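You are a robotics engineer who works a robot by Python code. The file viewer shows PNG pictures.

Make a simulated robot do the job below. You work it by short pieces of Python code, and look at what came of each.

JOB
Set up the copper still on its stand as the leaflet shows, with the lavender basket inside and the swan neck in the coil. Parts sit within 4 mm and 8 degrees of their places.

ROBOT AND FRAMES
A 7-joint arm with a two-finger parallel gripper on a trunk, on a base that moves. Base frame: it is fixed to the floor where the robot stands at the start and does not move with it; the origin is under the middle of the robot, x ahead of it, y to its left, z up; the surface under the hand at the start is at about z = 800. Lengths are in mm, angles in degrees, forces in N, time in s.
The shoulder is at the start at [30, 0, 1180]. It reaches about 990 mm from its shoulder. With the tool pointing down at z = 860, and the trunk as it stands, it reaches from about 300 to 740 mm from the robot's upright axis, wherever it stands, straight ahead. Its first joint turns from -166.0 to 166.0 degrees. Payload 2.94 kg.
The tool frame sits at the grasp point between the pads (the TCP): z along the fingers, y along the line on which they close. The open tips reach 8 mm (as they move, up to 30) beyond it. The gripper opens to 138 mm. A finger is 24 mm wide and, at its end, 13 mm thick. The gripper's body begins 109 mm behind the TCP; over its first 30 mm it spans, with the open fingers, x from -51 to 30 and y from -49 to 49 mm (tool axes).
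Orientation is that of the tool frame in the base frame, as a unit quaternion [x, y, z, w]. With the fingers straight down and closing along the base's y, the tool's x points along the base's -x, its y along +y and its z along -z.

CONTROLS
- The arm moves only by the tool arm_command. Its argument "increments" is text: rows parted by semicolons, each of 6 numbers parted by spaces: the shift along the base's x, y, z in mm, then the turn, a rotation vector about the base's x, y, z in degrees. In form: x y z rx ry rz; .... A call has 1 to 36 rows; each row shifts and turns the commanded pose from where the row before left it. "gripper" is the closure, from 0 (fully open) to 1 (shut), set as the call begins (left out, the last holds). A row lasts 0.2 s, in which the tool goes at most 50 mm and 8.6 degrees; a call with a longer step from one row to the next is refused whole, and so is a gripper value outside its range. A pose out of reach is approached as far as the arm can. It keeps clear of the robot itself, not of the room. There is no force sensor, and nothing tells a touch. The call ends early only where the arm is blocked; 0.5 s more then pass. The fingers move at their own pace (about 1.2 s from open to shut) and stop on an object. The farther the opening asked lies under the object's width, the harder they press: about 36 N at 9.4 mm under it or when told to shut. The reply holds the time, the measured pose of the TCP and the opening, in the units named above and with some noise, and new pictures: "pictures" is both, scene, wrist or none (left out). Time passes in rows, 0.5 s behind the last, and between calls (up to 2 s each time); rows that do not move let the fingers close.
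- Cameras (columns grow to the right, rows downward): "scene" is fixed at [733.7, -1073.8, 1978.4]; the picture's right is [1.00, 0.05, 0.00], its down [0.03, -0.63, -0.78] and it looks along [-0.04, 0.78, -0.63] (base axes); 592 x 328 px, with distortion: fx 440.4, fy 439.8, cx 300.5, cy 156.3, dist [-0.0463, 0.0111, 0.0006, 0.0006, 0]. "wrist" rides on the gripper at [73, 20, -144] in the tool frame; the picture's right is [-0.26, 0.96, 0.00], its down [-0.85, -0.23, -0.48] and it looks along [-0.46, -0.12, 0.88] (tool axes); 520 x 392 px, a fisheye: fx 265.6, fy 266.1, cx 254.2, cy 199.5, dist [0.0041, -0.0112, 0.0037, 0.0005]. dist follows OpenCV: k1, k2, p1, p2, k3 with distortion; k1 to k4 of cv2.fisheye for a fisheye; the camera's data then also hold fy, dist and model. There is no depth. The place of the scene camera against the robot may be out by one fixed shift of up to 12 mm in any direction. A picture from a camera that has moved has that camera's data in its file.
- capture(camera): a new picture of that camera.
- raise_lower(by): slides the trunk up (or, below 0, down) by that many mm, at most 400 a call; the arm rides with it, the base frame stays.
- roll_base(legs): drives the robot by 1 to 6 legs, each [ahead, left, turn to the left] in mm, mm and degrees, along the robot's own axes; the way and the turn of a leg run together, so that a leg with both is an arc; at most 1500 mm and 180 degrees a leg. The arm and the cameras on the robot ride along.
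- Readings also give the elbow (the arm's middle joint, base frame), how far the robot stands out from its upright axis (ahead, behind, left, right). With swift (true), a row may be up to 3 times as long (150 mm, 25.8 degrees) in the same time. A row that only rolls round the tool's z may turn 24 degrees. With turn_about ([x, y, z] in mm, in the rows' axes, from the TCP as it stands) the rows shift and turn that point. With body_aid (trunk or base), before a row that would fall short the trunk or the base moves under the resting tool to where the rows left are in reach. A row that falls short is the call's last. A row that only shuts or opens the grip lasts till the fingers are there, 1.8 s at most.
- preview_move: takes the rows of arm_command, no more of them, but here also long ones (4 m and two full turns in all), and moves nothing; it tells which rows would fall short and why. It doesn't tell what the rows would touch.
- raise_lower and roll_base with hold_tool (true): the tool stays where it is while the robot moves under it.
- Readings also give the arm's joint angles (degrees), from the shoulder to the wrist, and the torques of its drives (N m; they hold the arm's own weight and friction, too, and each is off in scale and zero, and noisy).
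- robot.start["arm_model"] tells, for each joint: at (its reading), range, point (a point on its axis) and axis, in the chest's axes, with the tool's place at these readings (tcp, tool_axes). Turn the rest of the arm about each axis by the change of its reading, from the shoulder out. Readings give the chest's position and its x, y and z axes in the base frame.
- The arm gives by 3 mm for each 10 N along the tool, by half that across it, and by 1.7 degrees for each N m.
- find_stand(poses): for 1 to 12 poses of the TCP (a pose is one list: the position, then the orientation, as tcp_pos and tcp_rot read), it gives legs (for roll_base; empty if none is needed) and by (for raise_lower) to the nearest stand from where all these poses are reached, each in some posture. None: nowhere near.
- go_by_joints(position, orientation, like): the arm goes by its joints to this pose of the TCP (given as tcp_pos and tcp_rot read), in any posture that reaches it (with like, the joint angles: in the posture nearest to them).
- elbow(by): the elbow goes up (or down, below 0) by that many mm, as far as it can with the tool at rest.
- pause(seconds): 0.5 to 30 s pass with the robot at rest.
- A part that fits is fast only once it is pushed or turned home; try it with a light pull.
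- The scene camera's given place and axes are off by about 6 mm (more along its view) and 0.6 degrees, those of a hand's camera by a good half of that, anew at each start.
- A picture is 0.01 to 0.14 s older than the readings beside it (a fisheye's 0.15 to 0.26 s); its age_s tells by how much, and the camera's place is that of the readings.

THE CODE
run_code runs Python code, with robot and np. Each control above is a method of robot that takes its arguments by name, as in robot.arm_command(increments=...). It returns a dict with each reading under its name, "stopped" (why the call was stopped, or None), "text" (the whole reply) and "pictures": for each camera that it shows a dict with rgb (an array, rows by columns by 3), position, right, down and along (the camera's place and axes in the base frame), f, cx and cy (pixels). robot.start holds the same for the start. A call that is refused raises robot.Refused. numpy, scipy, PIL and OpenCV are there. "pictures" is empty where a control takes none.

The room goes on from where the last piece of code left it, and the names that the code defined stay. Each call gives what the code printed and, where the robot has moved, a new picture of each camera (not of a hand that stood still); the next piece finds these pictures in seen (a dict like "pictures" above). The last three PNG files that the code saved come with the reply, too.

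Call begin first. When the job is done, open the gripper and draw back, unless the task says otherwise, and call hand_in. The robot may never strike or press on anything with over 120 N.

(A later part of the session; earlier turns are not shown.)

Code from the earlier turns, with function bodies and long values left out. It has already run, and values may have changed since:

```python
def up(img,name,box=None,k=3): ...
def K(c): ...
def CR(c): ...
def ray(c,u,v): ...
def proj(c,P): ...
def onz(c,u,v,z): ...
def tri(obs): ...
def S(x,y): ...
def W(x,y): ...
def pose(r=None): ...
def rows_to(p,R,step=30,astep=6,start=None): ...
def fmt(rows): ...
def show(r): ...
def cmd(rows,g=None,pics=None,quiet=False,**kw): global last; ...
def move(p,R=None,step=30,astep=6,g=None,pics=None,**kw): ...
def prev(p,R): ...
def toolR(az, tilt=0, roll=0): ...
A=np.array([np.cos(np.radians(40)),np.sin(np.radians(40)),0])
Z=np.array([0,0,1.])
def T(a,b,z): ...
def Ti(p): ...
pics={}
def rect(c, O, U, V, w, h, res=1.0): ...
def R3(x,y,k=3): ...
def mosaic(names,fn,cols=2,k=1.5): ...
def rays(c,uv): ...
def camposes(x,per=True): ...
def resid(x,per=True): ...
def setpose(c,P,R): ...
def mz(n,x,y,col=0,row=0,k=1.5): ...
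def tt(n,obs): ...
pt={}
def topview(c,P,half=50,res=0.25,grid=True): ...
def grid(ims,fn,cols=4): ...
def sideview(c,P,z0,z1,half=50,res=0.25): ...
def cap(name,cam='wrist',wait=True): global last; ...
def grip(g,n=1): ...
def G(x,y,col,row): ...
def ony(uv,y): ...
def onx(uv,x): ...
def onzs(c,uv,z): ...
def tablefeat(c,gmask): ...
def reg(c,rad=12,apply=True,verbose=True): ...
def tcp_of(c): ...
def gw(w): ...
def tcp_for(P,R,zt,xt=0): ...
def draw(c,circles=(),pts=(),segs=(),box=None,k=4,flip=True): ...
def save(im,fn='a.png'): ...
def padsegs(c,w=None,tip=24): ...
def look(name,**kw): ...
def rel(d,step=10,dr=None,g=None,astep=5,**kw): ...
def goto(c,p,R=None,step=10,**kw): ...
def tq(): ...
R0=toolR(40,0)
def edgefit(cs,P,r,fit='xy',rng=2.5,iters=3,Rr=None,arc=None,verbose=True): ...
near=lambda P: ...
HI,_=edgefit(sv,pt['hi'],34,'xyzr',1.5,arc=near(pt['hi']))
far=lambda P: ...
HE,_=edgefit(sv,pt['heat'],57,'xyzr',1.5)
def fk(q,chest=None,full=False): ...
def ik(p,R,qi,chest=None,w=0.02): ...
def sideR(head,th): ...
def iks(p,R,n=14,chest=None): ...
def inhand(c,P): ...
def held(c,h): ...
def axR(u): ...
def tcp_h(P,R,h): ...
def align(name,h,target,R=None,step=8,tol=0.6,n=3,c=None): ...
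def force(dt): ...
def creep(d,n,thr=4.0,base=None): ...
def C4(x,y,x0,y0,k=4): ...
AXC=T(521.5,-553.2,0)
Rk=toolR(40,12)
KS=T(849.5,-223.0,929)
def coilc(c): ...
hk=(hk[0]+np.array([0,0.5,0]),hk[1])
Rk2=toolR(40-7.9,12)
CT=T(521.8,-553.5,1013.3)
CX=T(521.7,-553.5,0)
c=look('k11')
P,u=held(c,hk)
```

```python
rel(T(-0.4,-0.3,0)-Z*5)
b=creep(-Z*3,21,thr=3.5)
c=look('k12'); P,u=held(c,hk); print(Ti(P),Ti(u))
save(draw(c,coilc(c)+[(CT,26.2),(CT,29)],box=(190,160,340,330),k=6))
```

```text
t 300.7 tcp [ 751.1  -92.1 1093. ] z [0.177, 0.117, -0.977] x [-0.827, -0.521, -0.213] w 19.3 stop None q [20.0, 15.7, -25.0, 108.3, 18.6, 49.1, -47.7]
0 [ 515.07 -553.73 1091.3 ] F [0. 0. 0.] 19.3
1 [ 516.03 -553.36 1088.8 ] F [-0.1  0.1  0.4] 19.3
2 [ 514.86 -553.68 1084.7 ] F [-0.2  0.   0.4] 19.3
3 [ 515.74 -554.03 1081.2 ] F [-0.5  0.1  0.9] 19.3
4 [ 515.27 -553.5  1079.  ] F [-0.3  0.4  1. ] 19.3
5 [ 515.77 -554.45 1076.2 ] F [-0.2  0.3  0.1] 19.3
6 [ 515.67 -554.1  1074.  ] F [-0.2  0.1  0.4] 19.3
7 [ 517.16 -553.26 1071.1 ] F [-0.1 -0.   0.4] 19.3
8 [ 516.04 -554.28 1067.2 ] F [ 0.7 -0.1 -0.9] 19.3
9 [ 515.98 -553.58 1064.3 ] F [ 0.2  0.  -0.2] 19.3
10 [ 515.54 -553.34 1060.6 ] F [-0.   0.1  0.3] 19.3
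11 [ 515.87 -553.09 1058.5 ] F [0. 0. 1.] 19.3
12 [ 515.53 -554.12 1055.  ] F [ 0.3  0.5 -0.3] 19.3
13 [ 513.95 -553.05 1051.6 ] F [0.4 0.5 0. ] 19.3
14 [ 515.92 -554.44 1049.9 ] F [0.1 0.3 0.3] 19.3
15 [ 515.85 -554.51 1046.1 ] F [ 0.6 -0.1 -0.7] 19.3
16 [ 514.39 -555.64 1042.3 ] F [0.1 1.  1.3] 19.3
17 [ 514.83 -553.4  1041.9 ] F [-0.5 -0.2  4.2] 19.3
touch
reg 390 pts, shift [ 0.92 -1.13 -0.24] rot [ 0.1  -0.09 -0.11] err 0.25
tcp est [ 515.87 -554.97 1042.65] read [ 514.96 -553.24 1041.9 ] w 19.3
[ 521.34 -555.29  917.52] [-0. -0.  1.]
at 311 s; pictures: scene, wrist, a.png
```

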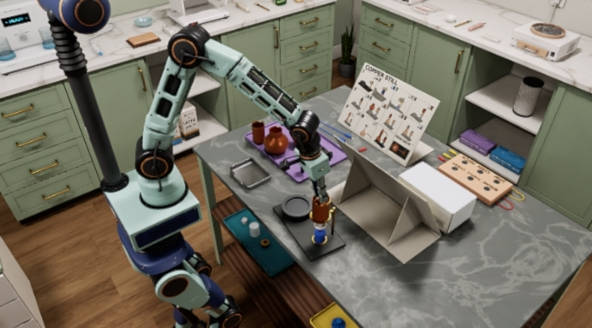

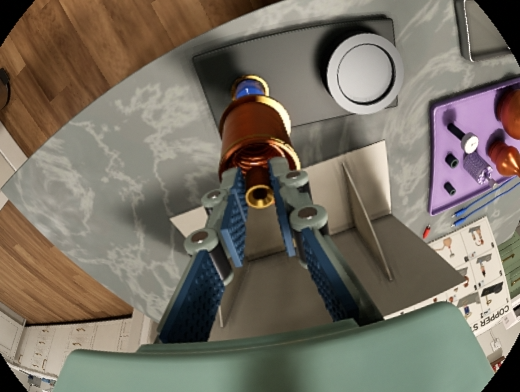

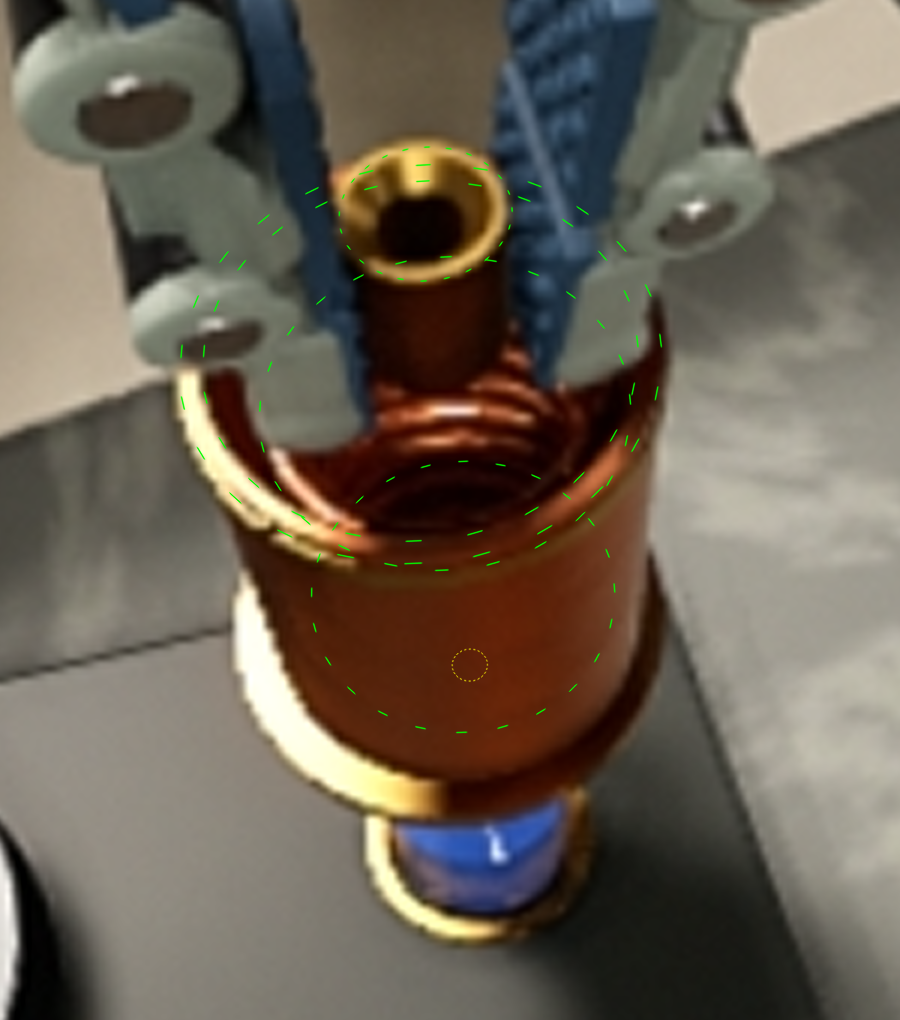

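```python
rel(Z*1.5+T(0.2,1.2,0)); grip(gw(36),2); c=look('k13')
rel(Z*45,step=10); c2=look('k14')
move(T(545,-500,1100),toolR(40-8,0),step=15,g=gw(100)); c3=look('k15')
SK,r=edgefit([c,c2,c3],CX+Z*1038.5,9.3,'xyzr',2.5)
CT2,r=edgefit([c2,c3],CT,26.2,'xyzr',2)
ims=[]
for n in('k13','k14','k15'):
    cc=pics[n]; im=draw(cc,[(SK,9.3),(CT,29)],k=5,flip=False)
    u0,v0=(proj(cc,SK-Z*40)[0]*5).astype(int); ims.append(np.rot90(np.pad(im,((300,300),(300,300),(0,0)))[v0-40:v0+640,u0+30:u0+570],2).copy())
grid(ims,'a.png',3)
```

```text
t 311.2 tcp [ 750.1  -92.7 1041.9] z [0.178, 0.114, -0.977] x [-0.827, -0.521, -0.211] w 19.3 stop None q [22.0, 19.9, -23.0, 112.0, 22.7, 41.8, -52.0]
t 312.0 tcp [ 750.1  -92.4 1042.5] z [0.18, 0.114, -0.977] x [-0.827, -0.52, -0.213] w 36.3 stop None q [21.8, 19.8, -23.0, 112.2, 22.6, 41.6, -51.7]
reg 353 pts, shift [ 0.12 -1.15 -1.35] rot [ 0.03 -0.09 -0.04] err 0.26
tcp est [ 516.1  -553.06 1042.1 ] read [ 515.29 -553.   1042.5 ] w 36.3
t 313.9 tcp [ 750.3  -91.3 1084.9] z [0.179, 0.111, -0.978] x [-0.828, -0.519, -0.211] w 36.3 stop None q [20.3, 16.0, -24.4, 109.2, 18.8, 47.7, -47.8]
reg 379 pts, shift [ 0.29  0.51 -0.54] rot [ 0.05 -0.04 -0.09] err 0.25
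tcp est [ 516.29 -552.87 1085.89] read [ 516.23 -552.35 1084.8 ] w 36.3
t 315.9 tcp [ 738.7  -33.8 1101. ] z [0.0, 0.0, -1.0] x [-0.847, -0.532, -0.0] w 100.2 stop None q [11.0, 20.9, -24.2, 98.7, 9.4, 62.4, -30.9]
reg 301 pts, shift [ 0.44 -0.83  0.59] rot [-0.08 -0.05 -0.07] err 0.27
tcp est [ 544.36 -501.3  1101.18] read [ 544.1  -500.94 1101.2 ] w 100.2
fit [ 521.74 -555.19 1037.99] r 9.85 n 267 med 0.17
fit [ 522.09 -554.03 1013.27] r 26.45 n 173 med 0.21
at 316 s; pictures: scene, wrist, a.png
```

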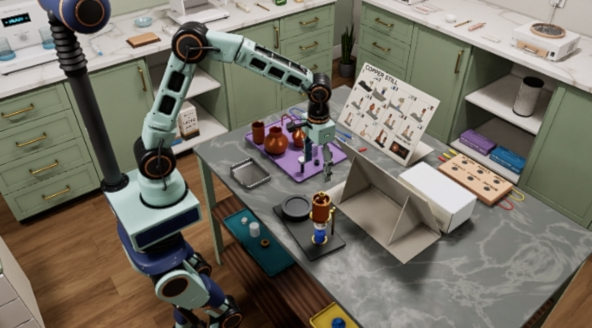

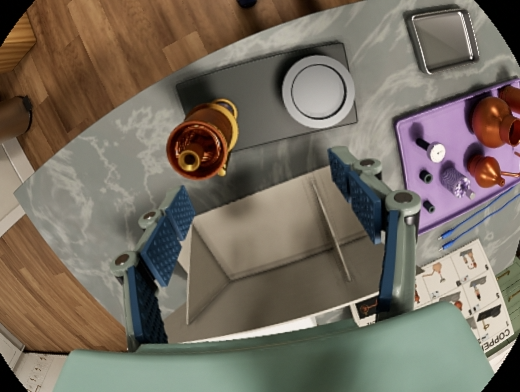

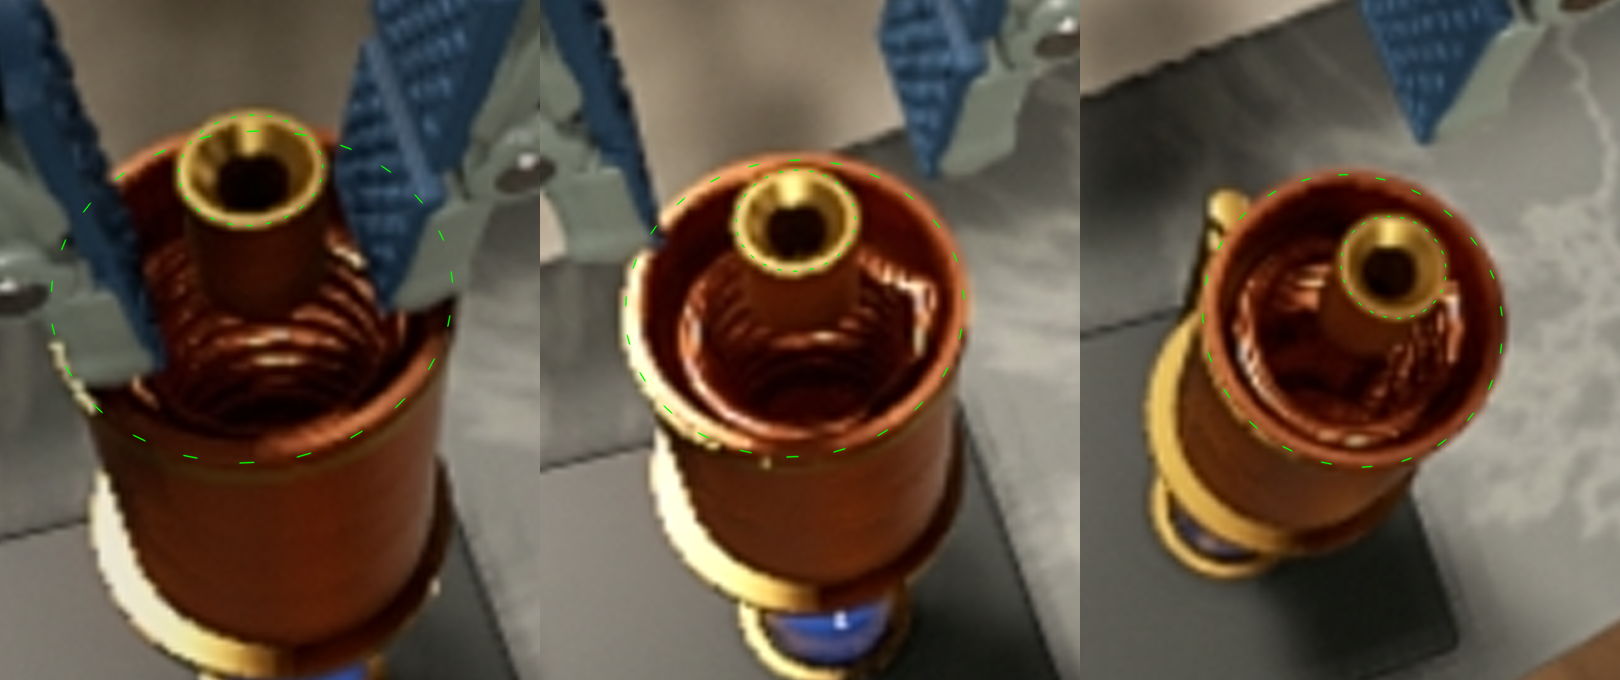

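```python
pk=tcp_for(SK-Z*18.5,Rk2,24)
move(pk+Z*45,Rk2,step=15,g=gw(36)); c=look('k16')
goto(c,pk+Z*8,Rk2,step=8); c=look('k17')
goto(c,pk,Rk2,step=4); c=look('k18')
grip(gw(11),2); c=look('k19')
P,r=edgefit(c,SK,9.7,'xy',2,arc=lambda c,U:abs(U@A)>0.4)
hs=inhand(c,P)
rel(Z*4,step=2); c=look('k20'); P,u=held(c,hs); print(Ti(P))
d=T(521.5,-553.2,0)-P; d[2]=0; rel(d); c=look('k21'); P,u=held(c,hs); print(Ti(P))
b=creep(-Z*1.2,7,thr=2.2); c=look('k22'); P,u=held(c,hs); print(Ti(P))
```

```text
t 317.8 tcp [ 750.9  -90.7 1089.6] z [0.18, 0.114, -0.977] x [-0.826, -0.521, -0.213] w 36.4 stop None q [20.8, 15.9, -23.9, 108.7, 18.5, 48.2, -47.5]
reg 404 pts, shift [-0.65 -0.35 -1.04] rot [ 0.11 -0.11 -0.01] err 0.25
tcp est [ 518.07 -553.76 1089.24] read [ 517.04 -554.34 1089.8 ] w 36.4
t 319.7 tcp [ 750.5  -93.9 1051.6] z [0.169, 0.104, -0.98] x [-0.83, -0.521, -0.199] w 36.4 stop None q [21.9, 19.4, -22.8, 111.0, 20.7, 43.3, -49.8]
reg 385 pts, shift [ 0.14 -0.47 -1.38] rot [ 0.06 -0.09 -0.06] err 0.24
tcp est [ 515.96 -554.87 1050.48] read [ 514.76 -554.25 1051.8 ] w 36.4
t 320.9 tcp [ 752.3  -91.5 1042.5] z [0.177, 0.111, -0.978] x [-0.828, -0.52, -0.209] w 36.4 stop None q [22.6, 19.9, -22.1, 111.7, 22.1, 41.7, -51.2]
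reg 367 pts, shift [ 0.27 -1.   -0.51] rot [ 0.01 -0.02 -0.08] err 0.25
tcp est [ 517.87 -554.58 1043.14] read [ 517.48 -553.66 1042.4 ] w 36.4
t 322.6 tcp [ 752.2  -92.1 1042.9] z [0.177, 0.111, -0.978] x [-0.828, -0.52, -0.209] w 19.3 stop None q [22.6, 20.0, -22.1, 111.8, 22.1, 41.6, -51.2]
reg 362 pts, shift [ 0.18 -0.98 -0.27] rot [ 0.05 -0.01 -0.02] err 0.25
tcp est [ 517.69 -554.79 1042.28] read [ 517.02 -554.06 1043.  ] w 19.3
fit [ 521.76 -555.06 1037.99] r 9.70 n 62 med 0.16
t 323.9 tcp [ 752.6  -92.  1046.8] z [0.177, 0.111, -0.978] x [-0.828, -0.52, -0.209] w 19.3 stop None q [22.4, 19.6, -22.2, 111.6, 21.7, 42.1, -50.8]
reg 385 pts, shift [ 1.36 -0.68 -0.82] rot [ 0.08 -0.15 -0.13] err 0.25
tcp est [ 517.68 -554.75 1045.94] read [ 517.47 -554.3  1046.5 ] w 19.3
[ 521.76 -555.01 1041.66]
t 325.0 tcp [ 750.4  -91.5 1046.6] z [0.177, 0.111, -0.978] x [-0.828, -0.52, -0.209] w 19.3 stop None q [22.2, 19.4, -22.2, 111.9, 21.6, 41.9, -50.5]
reg 386 pts, shift [ 1.06 -0.95 -0.85] rot [ 0.06 -0.03 -0.08] err 0.26
tcp est [ 517.3  -552.79 1046.13] read [ 515.95 -552.38 1046.5 ] w 19.3
[ 521.38 -553.05 1041.85]
0 [ 517.41 -551.25 1043.  ] F [0. 0. 0.] 19.3
1 [ 517.49 -551.32 1043.  ] F [-0.4  0.3  1.4] 19.3
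2 [ 516.37 -553.9  1043.1 ] F [-0.3  0.1  1.1] 19.3
3 [ 516.61 -552.67 1042.6 ] F [ 0.9 -0.5 -0.3] 19.3
4 [ 516.55 -552.75 1042.6 ] F [-0.2 -0.2  3.1] 19.3
touch
reg 374 pts, shift [ 1.37 -0.77 -0.53] rot [ 0.   -0.05 -0.1 ] err 0.25
tcp est [ 516.98 -553.61 1041.84] read [ 516.48 -552.83 1042.5 ] w 19.3
[ 521.06 -553.87 1037.56]
at 328 s; pictures: scene, wrist
```

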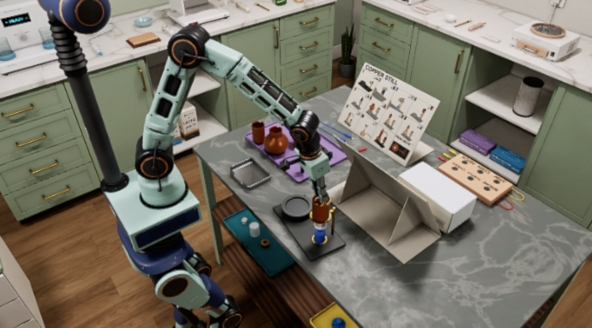

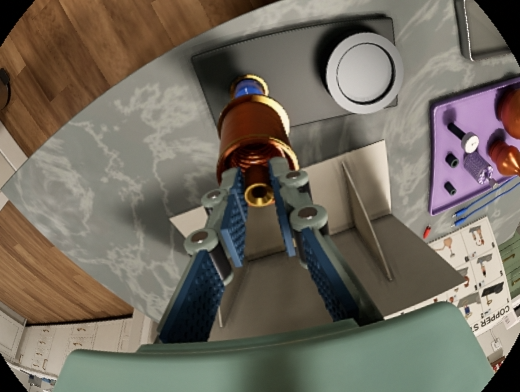

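```python
rel(Z*0.7); grip(gw(36),2); c=look('k23')
rel(Z*45,step=10); c2=look('k24')
move(T(545,-480,1110),toolR(40-8,0),step=15,g=gw(76)); c3=look('k25')
SK,r=edgefit([c,c2,c3],CX+Z*1038,9.7,'xyzr',2.5)
CT2,r=edgefit([c2,c3],CT,26.2,'xyzr',2)
move(T(600,-250,1090),R0,step=30)
move(T(697.5,-45,1010),R0,step=30); c=look('p1')
move(T(697.5,-45,960),R0,step=20); c2=look('p2')
PO,r=edgefit([c,c2,pics['t7'],pics['t8'],pics['t4'],pics['t5']],pt['pot']+Z*2,27.6,'xyzr',1.5,arc=far(pt['pot']))
P2,r=edgefit([c2],PO,r,'xyr',1.5,arc=far(pt['pot']))
save(draw(c2,[(PO,27.6),(PO-Z*26,27.6),(PO-Z*110,40.5),(pt['col']+Z,28)],segs=padsegs(c2,tip=21),box=(100,60,400,330),k=4))
```

```text
t 328.5 tcp [ 751.   -91.5 1042.5] z [0.183, 0.112, -0.977] x [-0.828, -0.518, -0.215] w 19.3 stop None q [22.6, 19.8, -22.0, 112.1, 22.1, 41.4, -51.2]
t 329.3 tcp [ 751.8  -91.4 1041.5] z [0.18, 0.114, -0.977] x [-0.828, -0.519, -0.213] w 36.1 stop None q [22.6, 20.0, -21.9, 112.0, 22.2, 41.3, -51.1]
reg 380 pts, shift [ 0.79  0.33 -0.1 ] rot [ 0.05 -0.1  -0.08] err 0.24
tcp est [ 518.46 -553.35 1041.41] read [ 517.16 -553.26 1041.5 ] w 36.1
t 331.3 tcp [ 750.7  -91.2 1085. ] z [0.178, 0.114, -0.977] x [-0.827, -0.521, -0.211] w 36.1 stop None q [21.1, 15.9, -23.3, 109.2, 18.3, 47.5, -47.3]
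reg 376 pts, shift [ 0.94  0.36 -1.46] rot [-0.02 -0.13 -0.15] err 0.25
tcp est [ 517.1  -553.04 1085.9 ] read [ 516.54 -552.61 1084.9 ] w 36.1
t 333.4 tcp [ 727.4  -16.8 1111.2] z [-0.001, -0.002, -1.0] x [-0.847, -0.532, 0.002] w 76.2 stop None q [8.0, 19.1, -24.9, 99.5, 8.8, 63.4, -28.5]
reg 320 pts, shift [ 0.66 -0.81 -0.51] rot [-0.01 -0.12  0.04] err 0.29
tcp est [ 545.79 -481.81 1111.01] read [ 546.49 -480.36 1111.  ] w 76.2
fit [ 520.64 -553.82 1038.14] r 9.84 n 262 med 0.19
fit [ 521.91 -553.97 1013.47] r 26.37 n 155 med 0.20
t 335.9 tcp [ 619.1  194.5 1089.9] z [0.002, -0.01, -1.0] x [-0.767, -0.641, 0.005] w 76.2 stop None q [-13.6, 18.9, -14.5, 102.2, 4.9, 59.8, -3.3]
t 338.1 tcp [ 561.9  412.4 1012.4] z [-0.004, -0.001, -1.0] x [-0.769, -0.64, 0.004] w 76.2 stop None q [-27.5, 44.1, -10.6, 74.1, 8.5, 62.7, 15.4]
reg 423 pts, shift [ 0.01  0.92 -0.6 ] rot [-0.03  0.09  0.02] err 0.33
tcp est [ 695.6   -44.02 1011.34] read [ 695.72  -45.04 1012.  ] w 76.2
t 339.6 tcp [563.3 413.  958.4] z [0.001, 0.004, -1.0] x [-0.763, -0.646, -0.003] w 76.2 stop None q [-27.0, 48.0, -9.7, 76.4, 8.9, 56.1, 14.5]
reg 403 pts, shift [ 0.87  0.63 -0.08] rot [-0.03  0.06  0.02] err 0.33
tcp est [697.18 -45.38 957.78] read [697.25 -45.54 958.2 ] w 76.2
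fit [697.11 -44.71 917.38] r 28.54 n 284 med 0.20
fit [697.31 -44.49 917.38] r 28.52 n 49 med 0.19
at 340 s; pictures: scene, wrist, a.png
```

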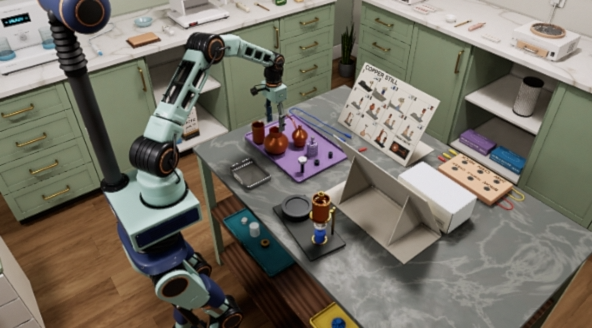

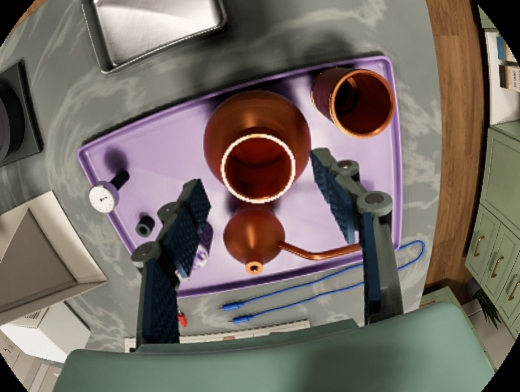

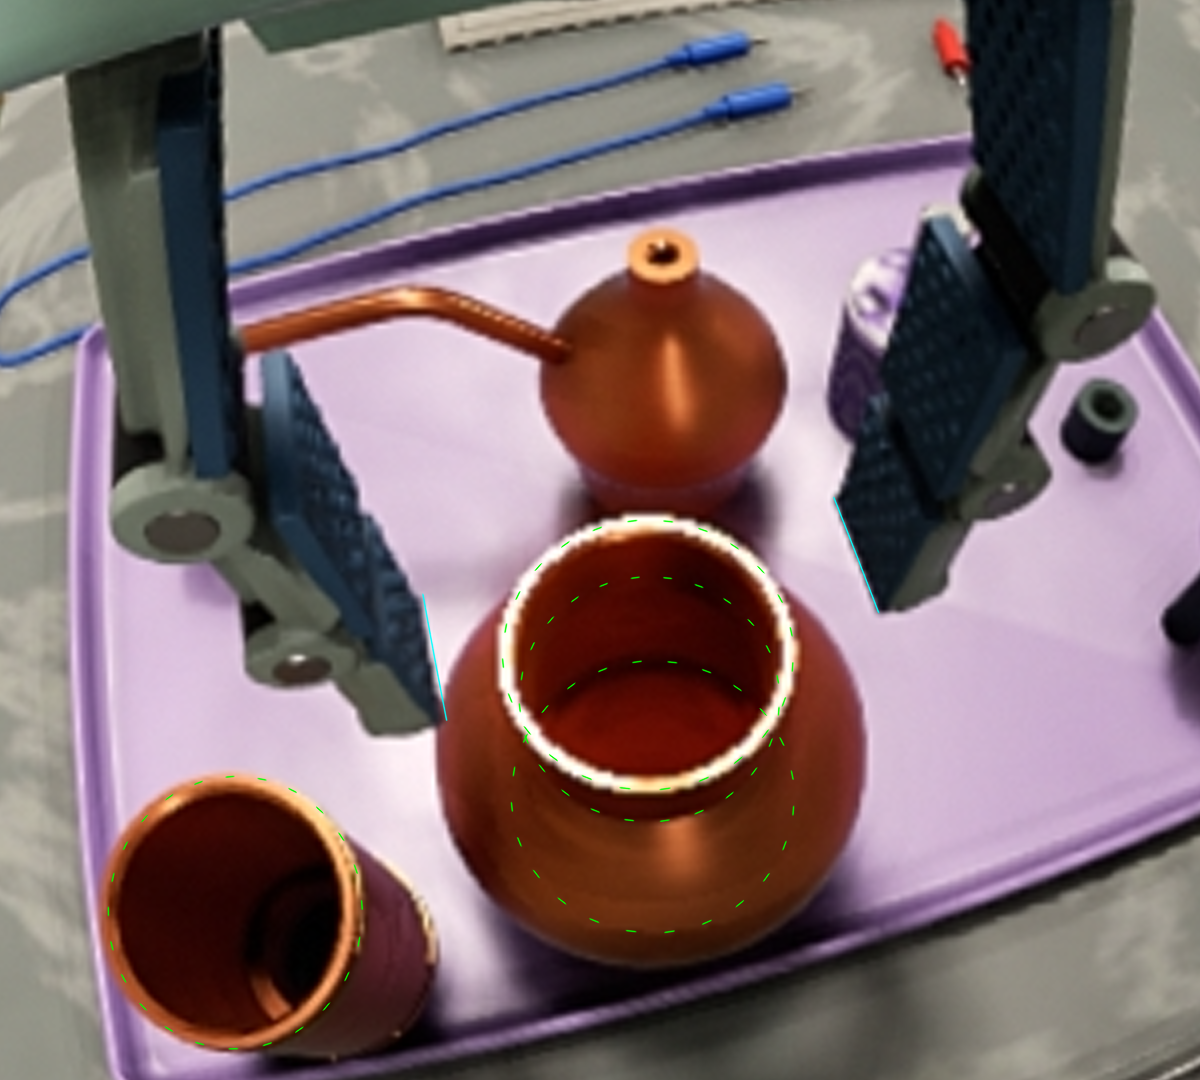

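```python
PO=T(697.2,-44.6,917)
goto(c2,np.r_[PO[:2],921],R0,step=8); c=look('p3')
grip(gw(45),2); c=look('p4')
P,r=edgefit(c,PO,27.8,'xyr',1.5,arc=far(PO))
hp=inhand(c,P-Z*110.2); print(hp)
t0=tq()
rel(Z*20,step=5); print(Ti(force(tq()-t0))); c=look('p5')
rel(Z*110,step=18); c=look('p6')
def potc(c):
    P,u=held(c,hp); Rr=axR(u); G=(0,255,0)
    return [(P+u*110.2,27.8,G,Rr),(P,40.5,G,Rr)]
grid([draw(pics[n],potc(pics[n]),box=(170,130,350,320),k=3) for n in('p4','p5','p6')],'a.png',3)
```

```text
t 341.4 tcp [564.1 414.6 922.5] z [0.001, 0.004, -1.0] x [-0.763, -0.646, -0.003] w 76.2 stop None q [-26.7, 51.4, -9.2, 76.6, 9.3, 52.6, 14.4]
reg 344 pts, shift [0.   0.48 0.08] rot [-0.01  0.05  0.1 ] err 0.32
tcp est [697.91 -44.73 921.65] read [698.34 -45.02 922.6 ] w 76.2
t 342.8 tcp [564.  414.3 922.7] z [0.001, 0.004, -1.0] x [-0.763, -0.646, -0.003] w 55.5 stop None q [-26.7, 51.3, -9.2, 76.6, 9.3, 52.6, 14.4]
reg 366 pts, shift [-0.11  0.43  0.1 ] rot [0.01 0.05 0.1 ] err 0.33
tcp est [697.88 -44.96 921.81] read [698.36 -45.16 922.7 ] w 55.5
fit [697.78 -44.55 917.  ] r 28.68 n 49 med 0.20
(array([  0.27,  -0.06, 115.01]), array([-0.,  0., -1.]))
t 344.5 tcp [564.5 416.1 941.5] z [0.001, 0.004, -1.0] x [-0.763, -0.646, -0.003] w 55.5 stop None q [-26.8, 49.6, -9.4, 76.3, 9.0, 54.6, 14.6]
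[-0.58  0.17 -3.57]
reg 395 pts, shift [ 0.75 -0.06 -0.82] rot [-0.03  0.09 -0.03] err 0.32
tcp est [698.27 -44.13 940.82] read [700.1  -44.01 941.4 ] w 55.5
t 346.8 tcp [ 563.7  415.8 1050.9] z [0.001, 0.004, -1.0] x [-0.763, -0.646, -0.003] w 55.5 stop None q [-27.0, 41.8, -10.0, 71.3, 7.4, 67.4, 15.8]
reg 435 pts, shift [-0.87  0.98  0.28] rot [0.02 0.09 0.04] err 0.30
tcp est [ 698.47  -44.53 1051.89] read [ 698.89  -43.91 1050.8 ] w 55.5
at 347 s; pictures: scene, wrist, a.png
```

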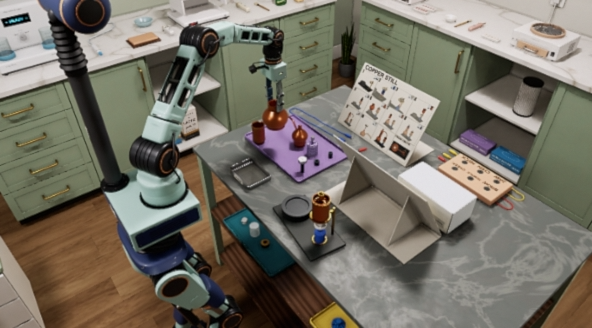

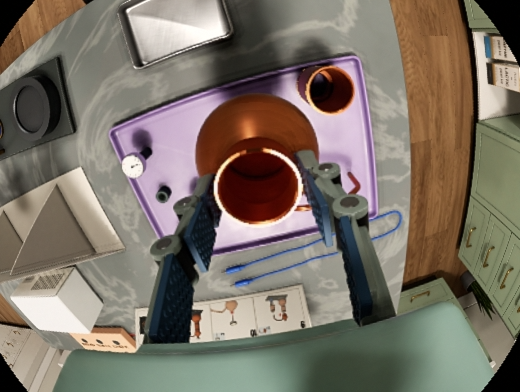

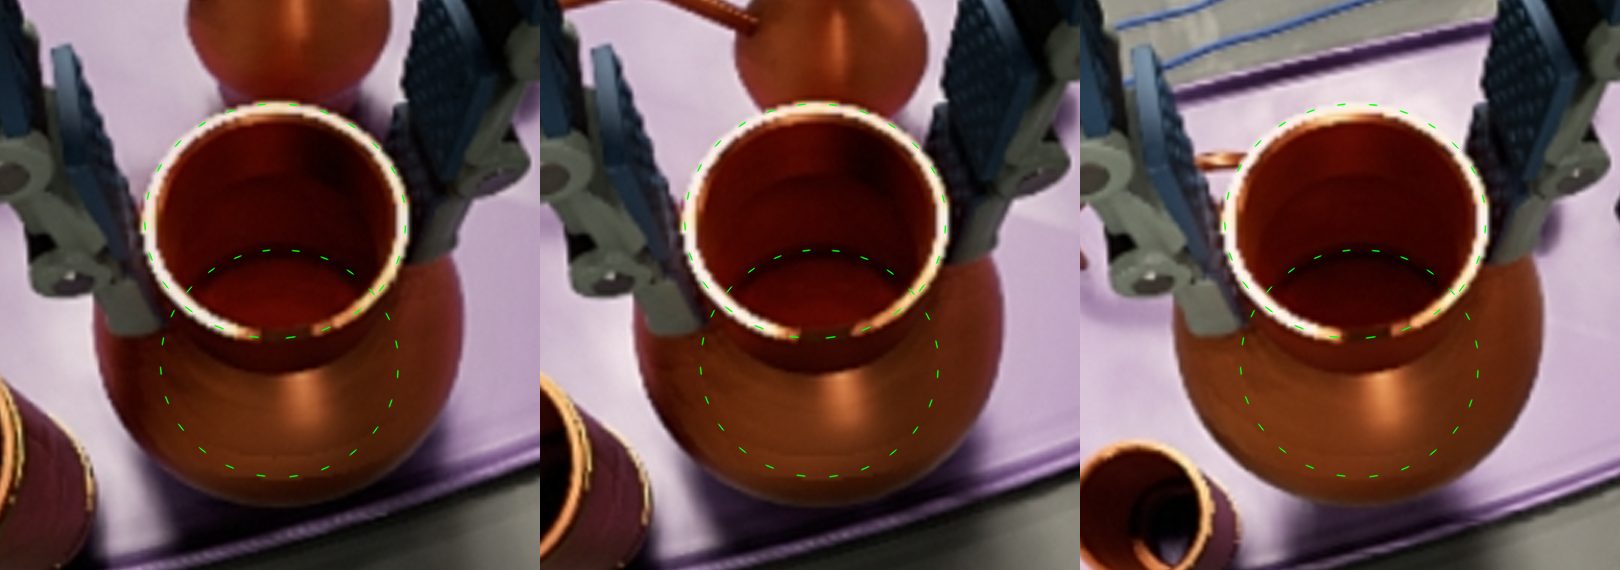

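```python
HX=T(542.7,-399.7,0)
move(T(600,-200,1050),R0,step=22)
move(tcp_h(HX+Z*920,R0,hp),R0,step=22)
c=look('p7'); P,u=held(c,hp); print(Ti(P),Ti(u))
c=align('p8',hp,HX+Z*856,c=c,step=10,tol=0.8)
edgefit(c,HE,56.4,'xy',2,arc=lambda c,U:(U@A)<-0.5)
save(draw(c,potc(c)+[(HE,56.4),(HI,34),(CT,29)],box=(120,100,480,360),k=4))
```

```text
t 349.5 tcp [ 588.   233.6 1051.2] z [0.001, -0.008, -1.0] x [-0.769, -0.64, 0.005] w 55.5 stop None q [-17.9, 22.2, -12.6, 104.3, 5.4, 54.4, 2.6]
t 351.9 tcp [ 672.5   43.2 1035.2] z [0.0, 0.0, -1.0] x [-0.769, -0.64, -0.0] w 55.5 stop None q [2.4, 19.1, -19.3, 112.8, 8.1, 49.4, -26.5]
reg 249 pts, shift [ 0.14 -0.77 -0.28] rot [0.18 0.02 0.12] err 0.33
tcp est [ 542.67 -400.   1035.52] read [ 543.2  -399.02 1034.9 ] w 55.5
[ 542.84 -399.73  920.51] [-0.  0.  1.]
  part at [ 542.84 -399.73  920.51] err [ -0.14   0.03 -64.51] tilt [0.07 0.13 0.  ]
reg 216 pts, shift [-0.41  0.09 -0.76] rot [ 0.1  -0.05 -0.08] err 0.38
tcp est [ 542.62 -400.77  968.83] read [ 542.71 -399.91  968.7 ] w 55.5
  part at [ 542.7  -400.78  853.82] err [-0.    1.08  2.18] tilt [0.21 0.09 0.  ]
reg 209 pts, shift [ 0.34 -0.35 -0.83] rot [-0.04 -0.03 -0.08] err 0.32
tcp est [ 542.01 -400.36  971.56] read [ 541.59 -400.01  972.5 ] w 55.5
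  part at [ 541.96 -400.3   856.55] err [ 0.74  0.6  -0.55] tilt [0.17 0.02 0.  ]
reg 218 pts, shift [-0.32  0.05  0.17] rot [-0.   -0.02 -0.05] err 0.32
tcp est [ 542.85 -399.5   971.04] read [ 544.2  -398.29  972.2 ] w 55.5
  part at [ 542.91 -399.5   856.03] err [-0.21 -0.2  -0.03]
fit [ 543.32 -399.28  850.05] r 56.40 n 26 med 0.20
at 357 s; pictures: scene, wrist, a.png
```

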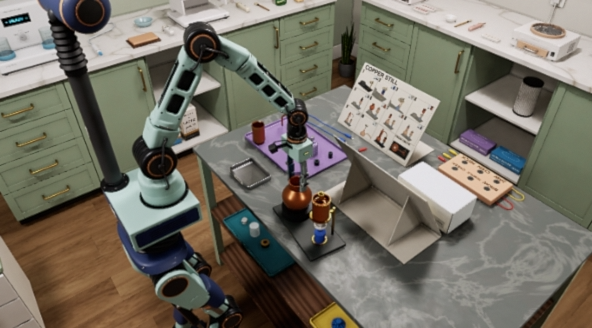

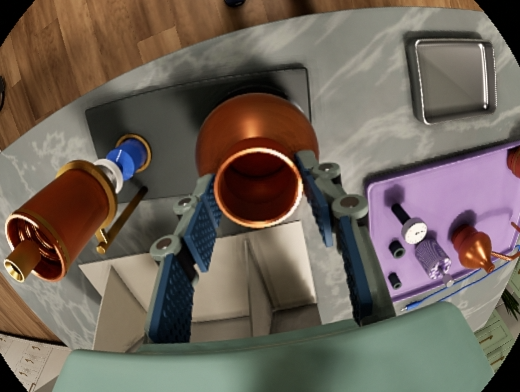

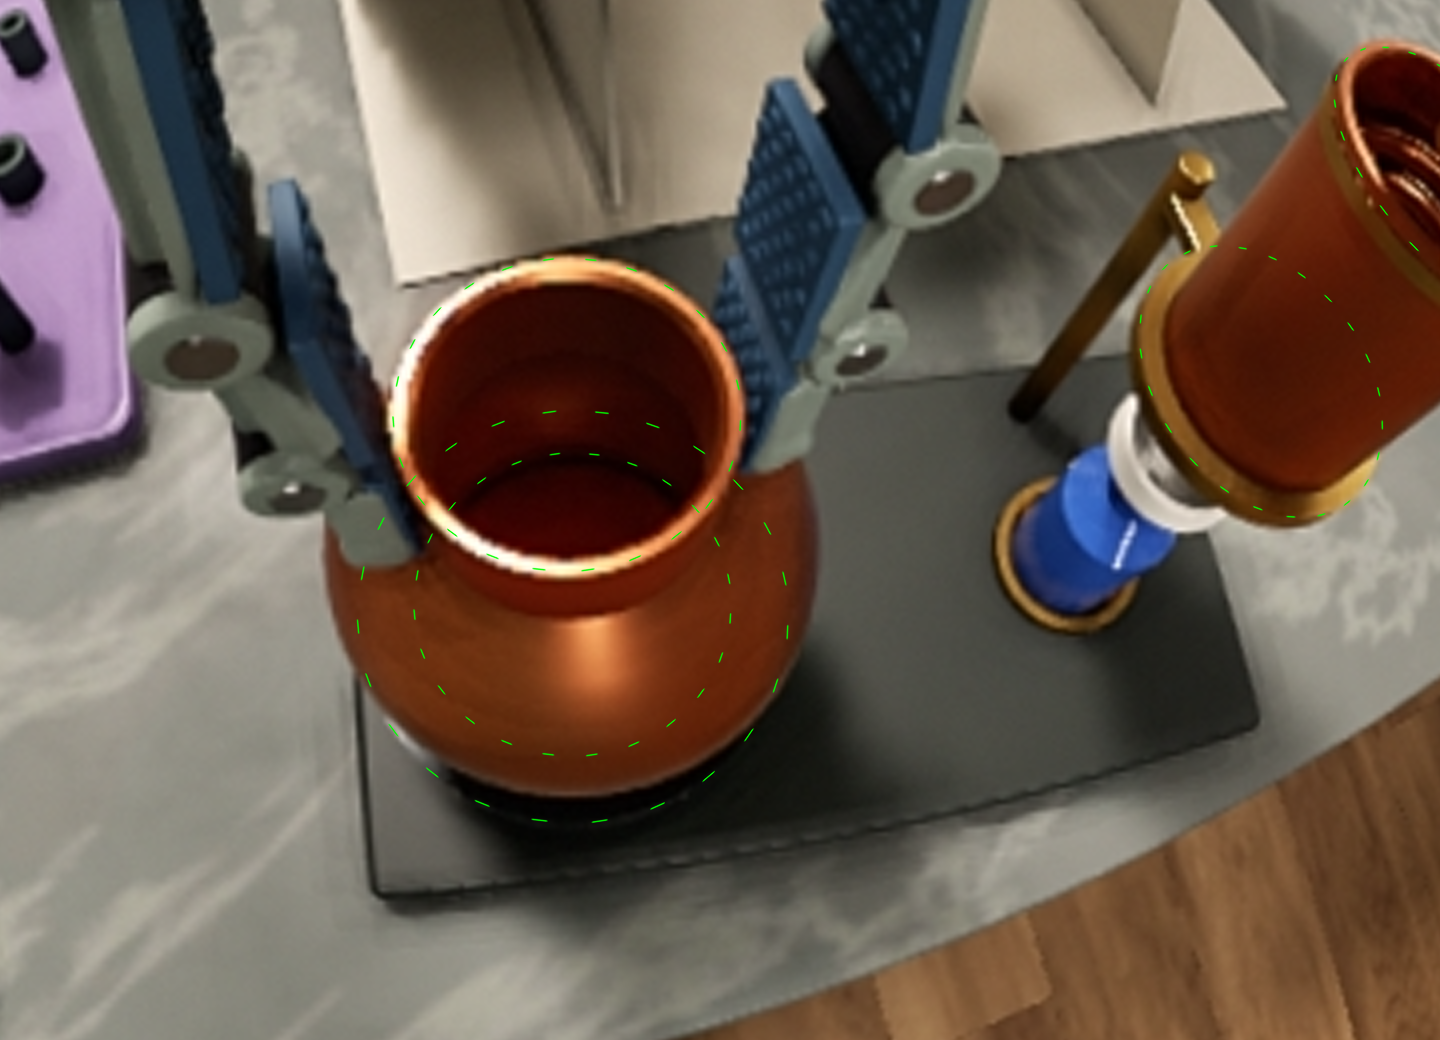

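```python
b=creep(-Z*2,13,thr=6)
c=look('p9'); P,u=held(c,hp); print(Ti(P),Ti(u))
```

```text
0 [ 543.94 -400.16  968.5 ] F [0. 0. 0.] 55.5
1 [ 542.28 -399.81  968.2 ] F [-0.1 -0.2  0.5] 55.5
2 [ 542.47 -398.8   964.4 ] F [ 0.1 -0.2 -0.9] 55.5
3 [ 542.78 -399.05  963.1 ] F [-0.2  0.2  0.3] 55.5
4 [ 542.36 -399.09  961.5 ] F [0.2 0.1 1.1] 55.5
5 [ 542.   -398.27  959.  ] F [0.1 0.1 0.6] 55.5
6 [ 542.52 -400.14  958.  ] F [ 0.4 -0.2  0.2] 55.5
7 [ 542.38 -400.15  958.  ] F [-0.8 -0.4  5. ] 55.5
8 [ 542.38 -400.15  957.9 ] F [-1.3  0.6 12.1] 55.5
touch
reg 199 pts, shift [ 1.04 -0.41 -0.56] rot [-0.04 -0.1  -0.09] err 0.34
tcp est [ 542.57 -400.15  957.29] read [ 542.38 -400.15  957.9 ] w 55.5
[ 542.66 -399.95  842.28] [-0.  0.  1.]
at 362 s; pictures: scene, wrist
```

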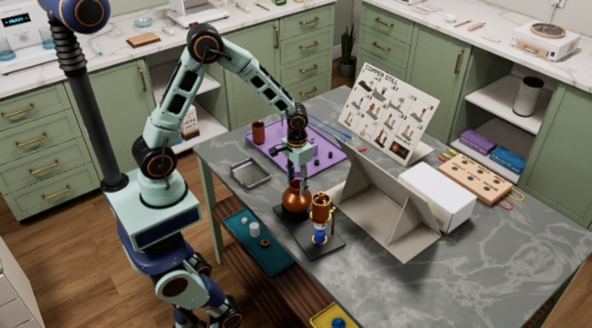

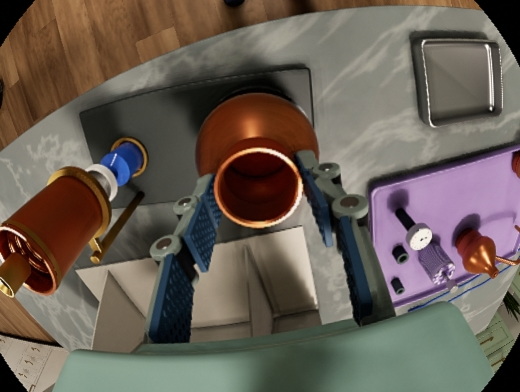

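```python
rel(Z*3); grip(gw(76),2); rel(Z*45,step=10); c=look('p10')
rel(Z*45+T(30,20,0),step=15); c2=look('p11')
PM,r=edgefit([c,c2],HX+Z*952.5,28,'xyzr',1.5,arc=far(HX))
move(T(600,-150,1060),R0,step=30)
move(T(669,49.5,1010),R0,step=30); c=look('l1')
move(T(669,49.5,942),R0,step=20); c2=look('l2')
CO,r=edgefit([c,c2,pics['p2'],pics['t7'],pics['t5'],pics['c9']],pt['col']+Z,27.8,'xyzr',2,arc=far(pt['col']))
P2,r=edgefit([c2],CO,r,'xyr',1.5,arc=far(pt['col']))
save(draw(c2,[(CO,27.8),(CO-Z*80,27.8),(CO-Z*94,23.5)],segs=padsegs(c2,tip=21),box=(130,90,400,330),k=4))
```

```text
t 362.2 tcp [672.7  42.2 958. ] z [0.001, 0.004, -1.0] x [-0.765, -0.645, -0.003] w 55.5 stop None q [4.0, 27.7, -17.8, 115.9, 13.5, 38.3, -31.4]
t 363.0 tcp [671.8  44.4 956.1] z [0.001, 0.003, -1.0] x [-0.765, -0.645, -0.003] w 76.3 stop None q [4.1, 27.9, -17.7, 116.0, 13.6, 38.1, -31.5]
t 364.4 tcp [ 671.9   42.1 1001. ] z [0.002, 0.005, -1.0] x [-0.765, -0.645, -0.005] w 76.3 stop None q [2.7, 22.7, -19.4, 114.4, 10.8, 44.5, -29.2]
reg 298 pts, shift [ 0.76 -0.23 -0.53] rot [-0.   -0.07 -0.01] err 0.31
tcp est [ 542.66 -400.82 1001.51] read [ 541.5 -399.8 1000.9] w 76.3
t 366.2 tcp [ 683.7   78.4 1046.5] z [0.001, 0.003, -1.0] x [-0.765, -0.645, -0.003] w 76.3 stop None q [-0.6, 21.3, -19.3, 107.5, 8.8, 52.7, -23.7]
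reg 294 pts, shift [ 0.44  0.97 -0.32] rot [ 0.09  0.02 -0.15] err 0.31
tcp est [ 572.8  -380.7  1046.18] read [ 574.09 -379.63 1046.2 ] w 76.3
fit [ 541.95 -399.65  952.72] r 28.32 n 99 med 0.19
t 368.7 tcp [ 553.4  269.1 1062.6] z [0.002, 0.001, -1.0] x [-0.765, -0.645, -0.002] w 76.3 stop None q [-23.3, 22.2, -12.0, 102.4, 5.3, 56.0, 8.4]
t 370.9 tcp [ 481.2  470.2 1006.6] z [-0.003, 0.001, -1.0] x [-0.769, -0.639, 0.001] w 76.3 stop None q [-35.7, 47.4, -9.6, 68.9, 7.9, 64.4, 25.4]
reg 276 pts, shift [-0.62  0.34  0.47] rot [0.03 0.18 0.08] err 0.33
tcp est [ 670.61   50.75 1007.01] read [ 670.81   50.67 1006.5 ] w 76.3
t 372.7 tcp [481.3 467.6 942.1] z [-0.003, 0.003, -1.0] x [-0.767, -0.641, 0.001] w 76.3 stop None q [-35.4, 51.5, -8.8, 72.2, 8.4, 56.9, 24.9]
reg 205 pts, shift [-1.42  0.88 -0.33] rot [-0.01  0.18  0.11] err 0.31
tcp est [667.8   49.67 943.5 ] read [669.26  48.83 942.2 ] w 76.3
fit [668.56  49.84 902.95] r 28.15 n 214 med 0.24
fit [668.95  49.68 902.95] r 28.50 n 44 med 0.19
at 373 s; pictures: scene, wrist, a.png
```

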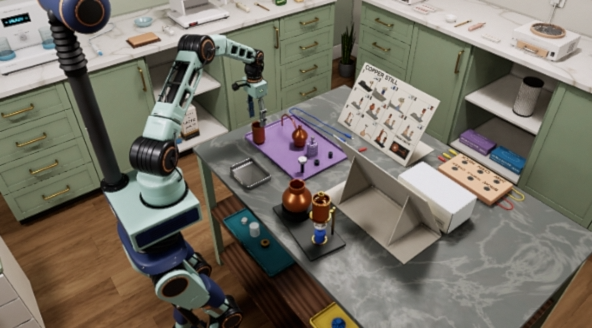

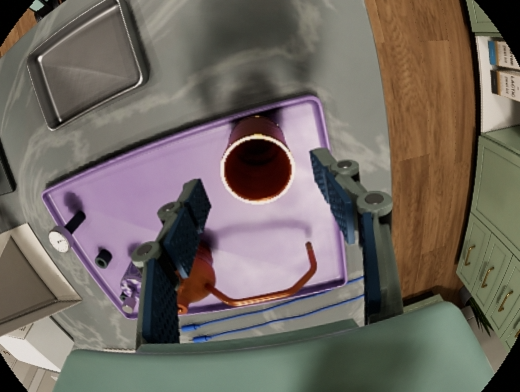

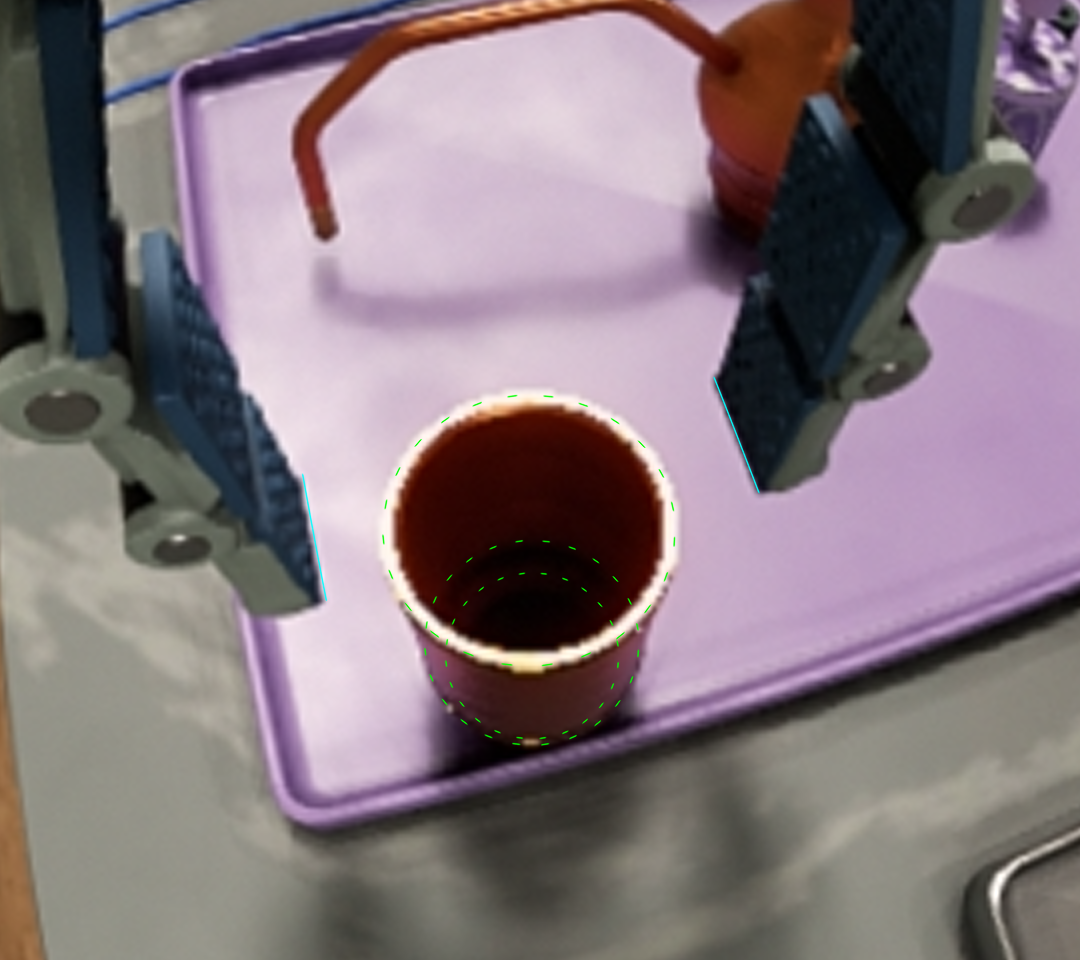

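```python
CO=T(668.7,49.7,902.5)
goto(c2,np.r_[CO[:2],896],R0,step=8); c=look('l3')
grip(gw(48),2); c=look('l4')
P,r=edgefit(c,CO,28,'xyr',1.5,arc=far(CO))
hl=inhand(c,P-Z*95.7); print(hl)
rel(Z*20,step=5); rel(Z*160,step=20)
move(T(590,-200,1090),R0,step=25)
PX=T(542.2,-399.8,0)
move(tcp_h(PX+Z*990,R0,hl),R0,step=22)
c=look('l5'); P,u=held(c,hl); print(Ti(P),Ti(u))
def colc(c):
    P,u=held(c,hl); Rr=axR(u); G=(0,255,0)
    return [(P+u*95.7,28,G,Rr),(P+u*14.5,27.8,G,Rr),(P,23.5,G,Rr)]
edgefit(c,PM,28,'xy',1.5,arc=lambda c,U:(U@A)<-0.3)
save(draw(c,colc(c)+[(PM,28,(255,255,0))],box=(160,120,370,350),k=5))
```

```text
t 374.8 tcp [480.2 469.8 894.3] z [0.004, 0.001, -1.0] x [-0.762, -0.647, -0.004] w 76.3 stop None q [-35.4, 56.1, -8.3, 72.1, 8.3, 52.3, 24.6]
reg 87 pts, shift [ 0.14  1.18 -0.29] rot [0.02 0.11 0.03] err 0.23
tcp est [668.8   50.43 895.05] read [669.84  51.22 894.5 ] w 76.3
t 376.6 tcp [480.4 469.5 894.6] z [0.004, 0.001, -1.0] x [-0.762, -0.647, -0.004] w 55.7 stop None q [-35.4, 56.0, -8.4, 72.2, 8.3, 52.3, 24.6]
reg 98 pts, shift [-0.11  1.2  -0.32] rot [0.04 0.08 0.02] err 0.26
tcp est [668.75  50.07 895.27] read [669.87  50.8  894.6 ] w 55.7
fit [669.62  50.21 902.5 ] r 28.83 n 38 med 0.21
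(array([-0.46,  0.47, 88.47]), array([-0., -0., -1.]))
t 378.3 tcp [481.2 467.8 915.6] z [0.006, 0.0, -1.0] x [-0.762, -0.647, -0.005] w 55.7 stop None q [-35.4, 54.1, -8.5, 72.2, 8.0, 54.2, 24.7]
t 380.4 tcp [ 482.8  468.5 1075.5] z [0.006, 0.0, -1.0] x [-0.762, -0.647, -0.005] w 55.7 stop None q [-35.4, 43.3, -9.2, 64.6, 6.2, 72.5, 25.9]
t 383.1 tcp [ 579.4  226.  1090. ] z [-0.001, -0.004, -1.0] x [-0.767, -0.641, 0.003] w 55.7 stop None q [-20.4, 17.8, -15.2, 103.8, 5.2, 59.2, 2.7]
t 385.6 tcp [ 670.2   41.9 1077.5] z [-0.002, -0.001, -1.0] x [-0.769, -0.64, 0.002] w 55.7 stop None q [-0.1, 15.5, -22.0, 110.0, 7.0, 55.8, -25.6]
reg 265 pts, shift [ 0.46 -0.23 -0.64] rot [0.04 0.02 0.02] err 0.34
tcp est [ 541.77 -399.55 1077.  ] read [ 540.45 -398.4  1077.5 ] w 55.7
[ 542.05 -399.16  988.53] [ 0.01 -0.    1.  ]
fit [ 542.19 -399.39  952.72] r 28.00 n 37 med 0.20
at 386 s; pictures: scene, wrist, a.png
```

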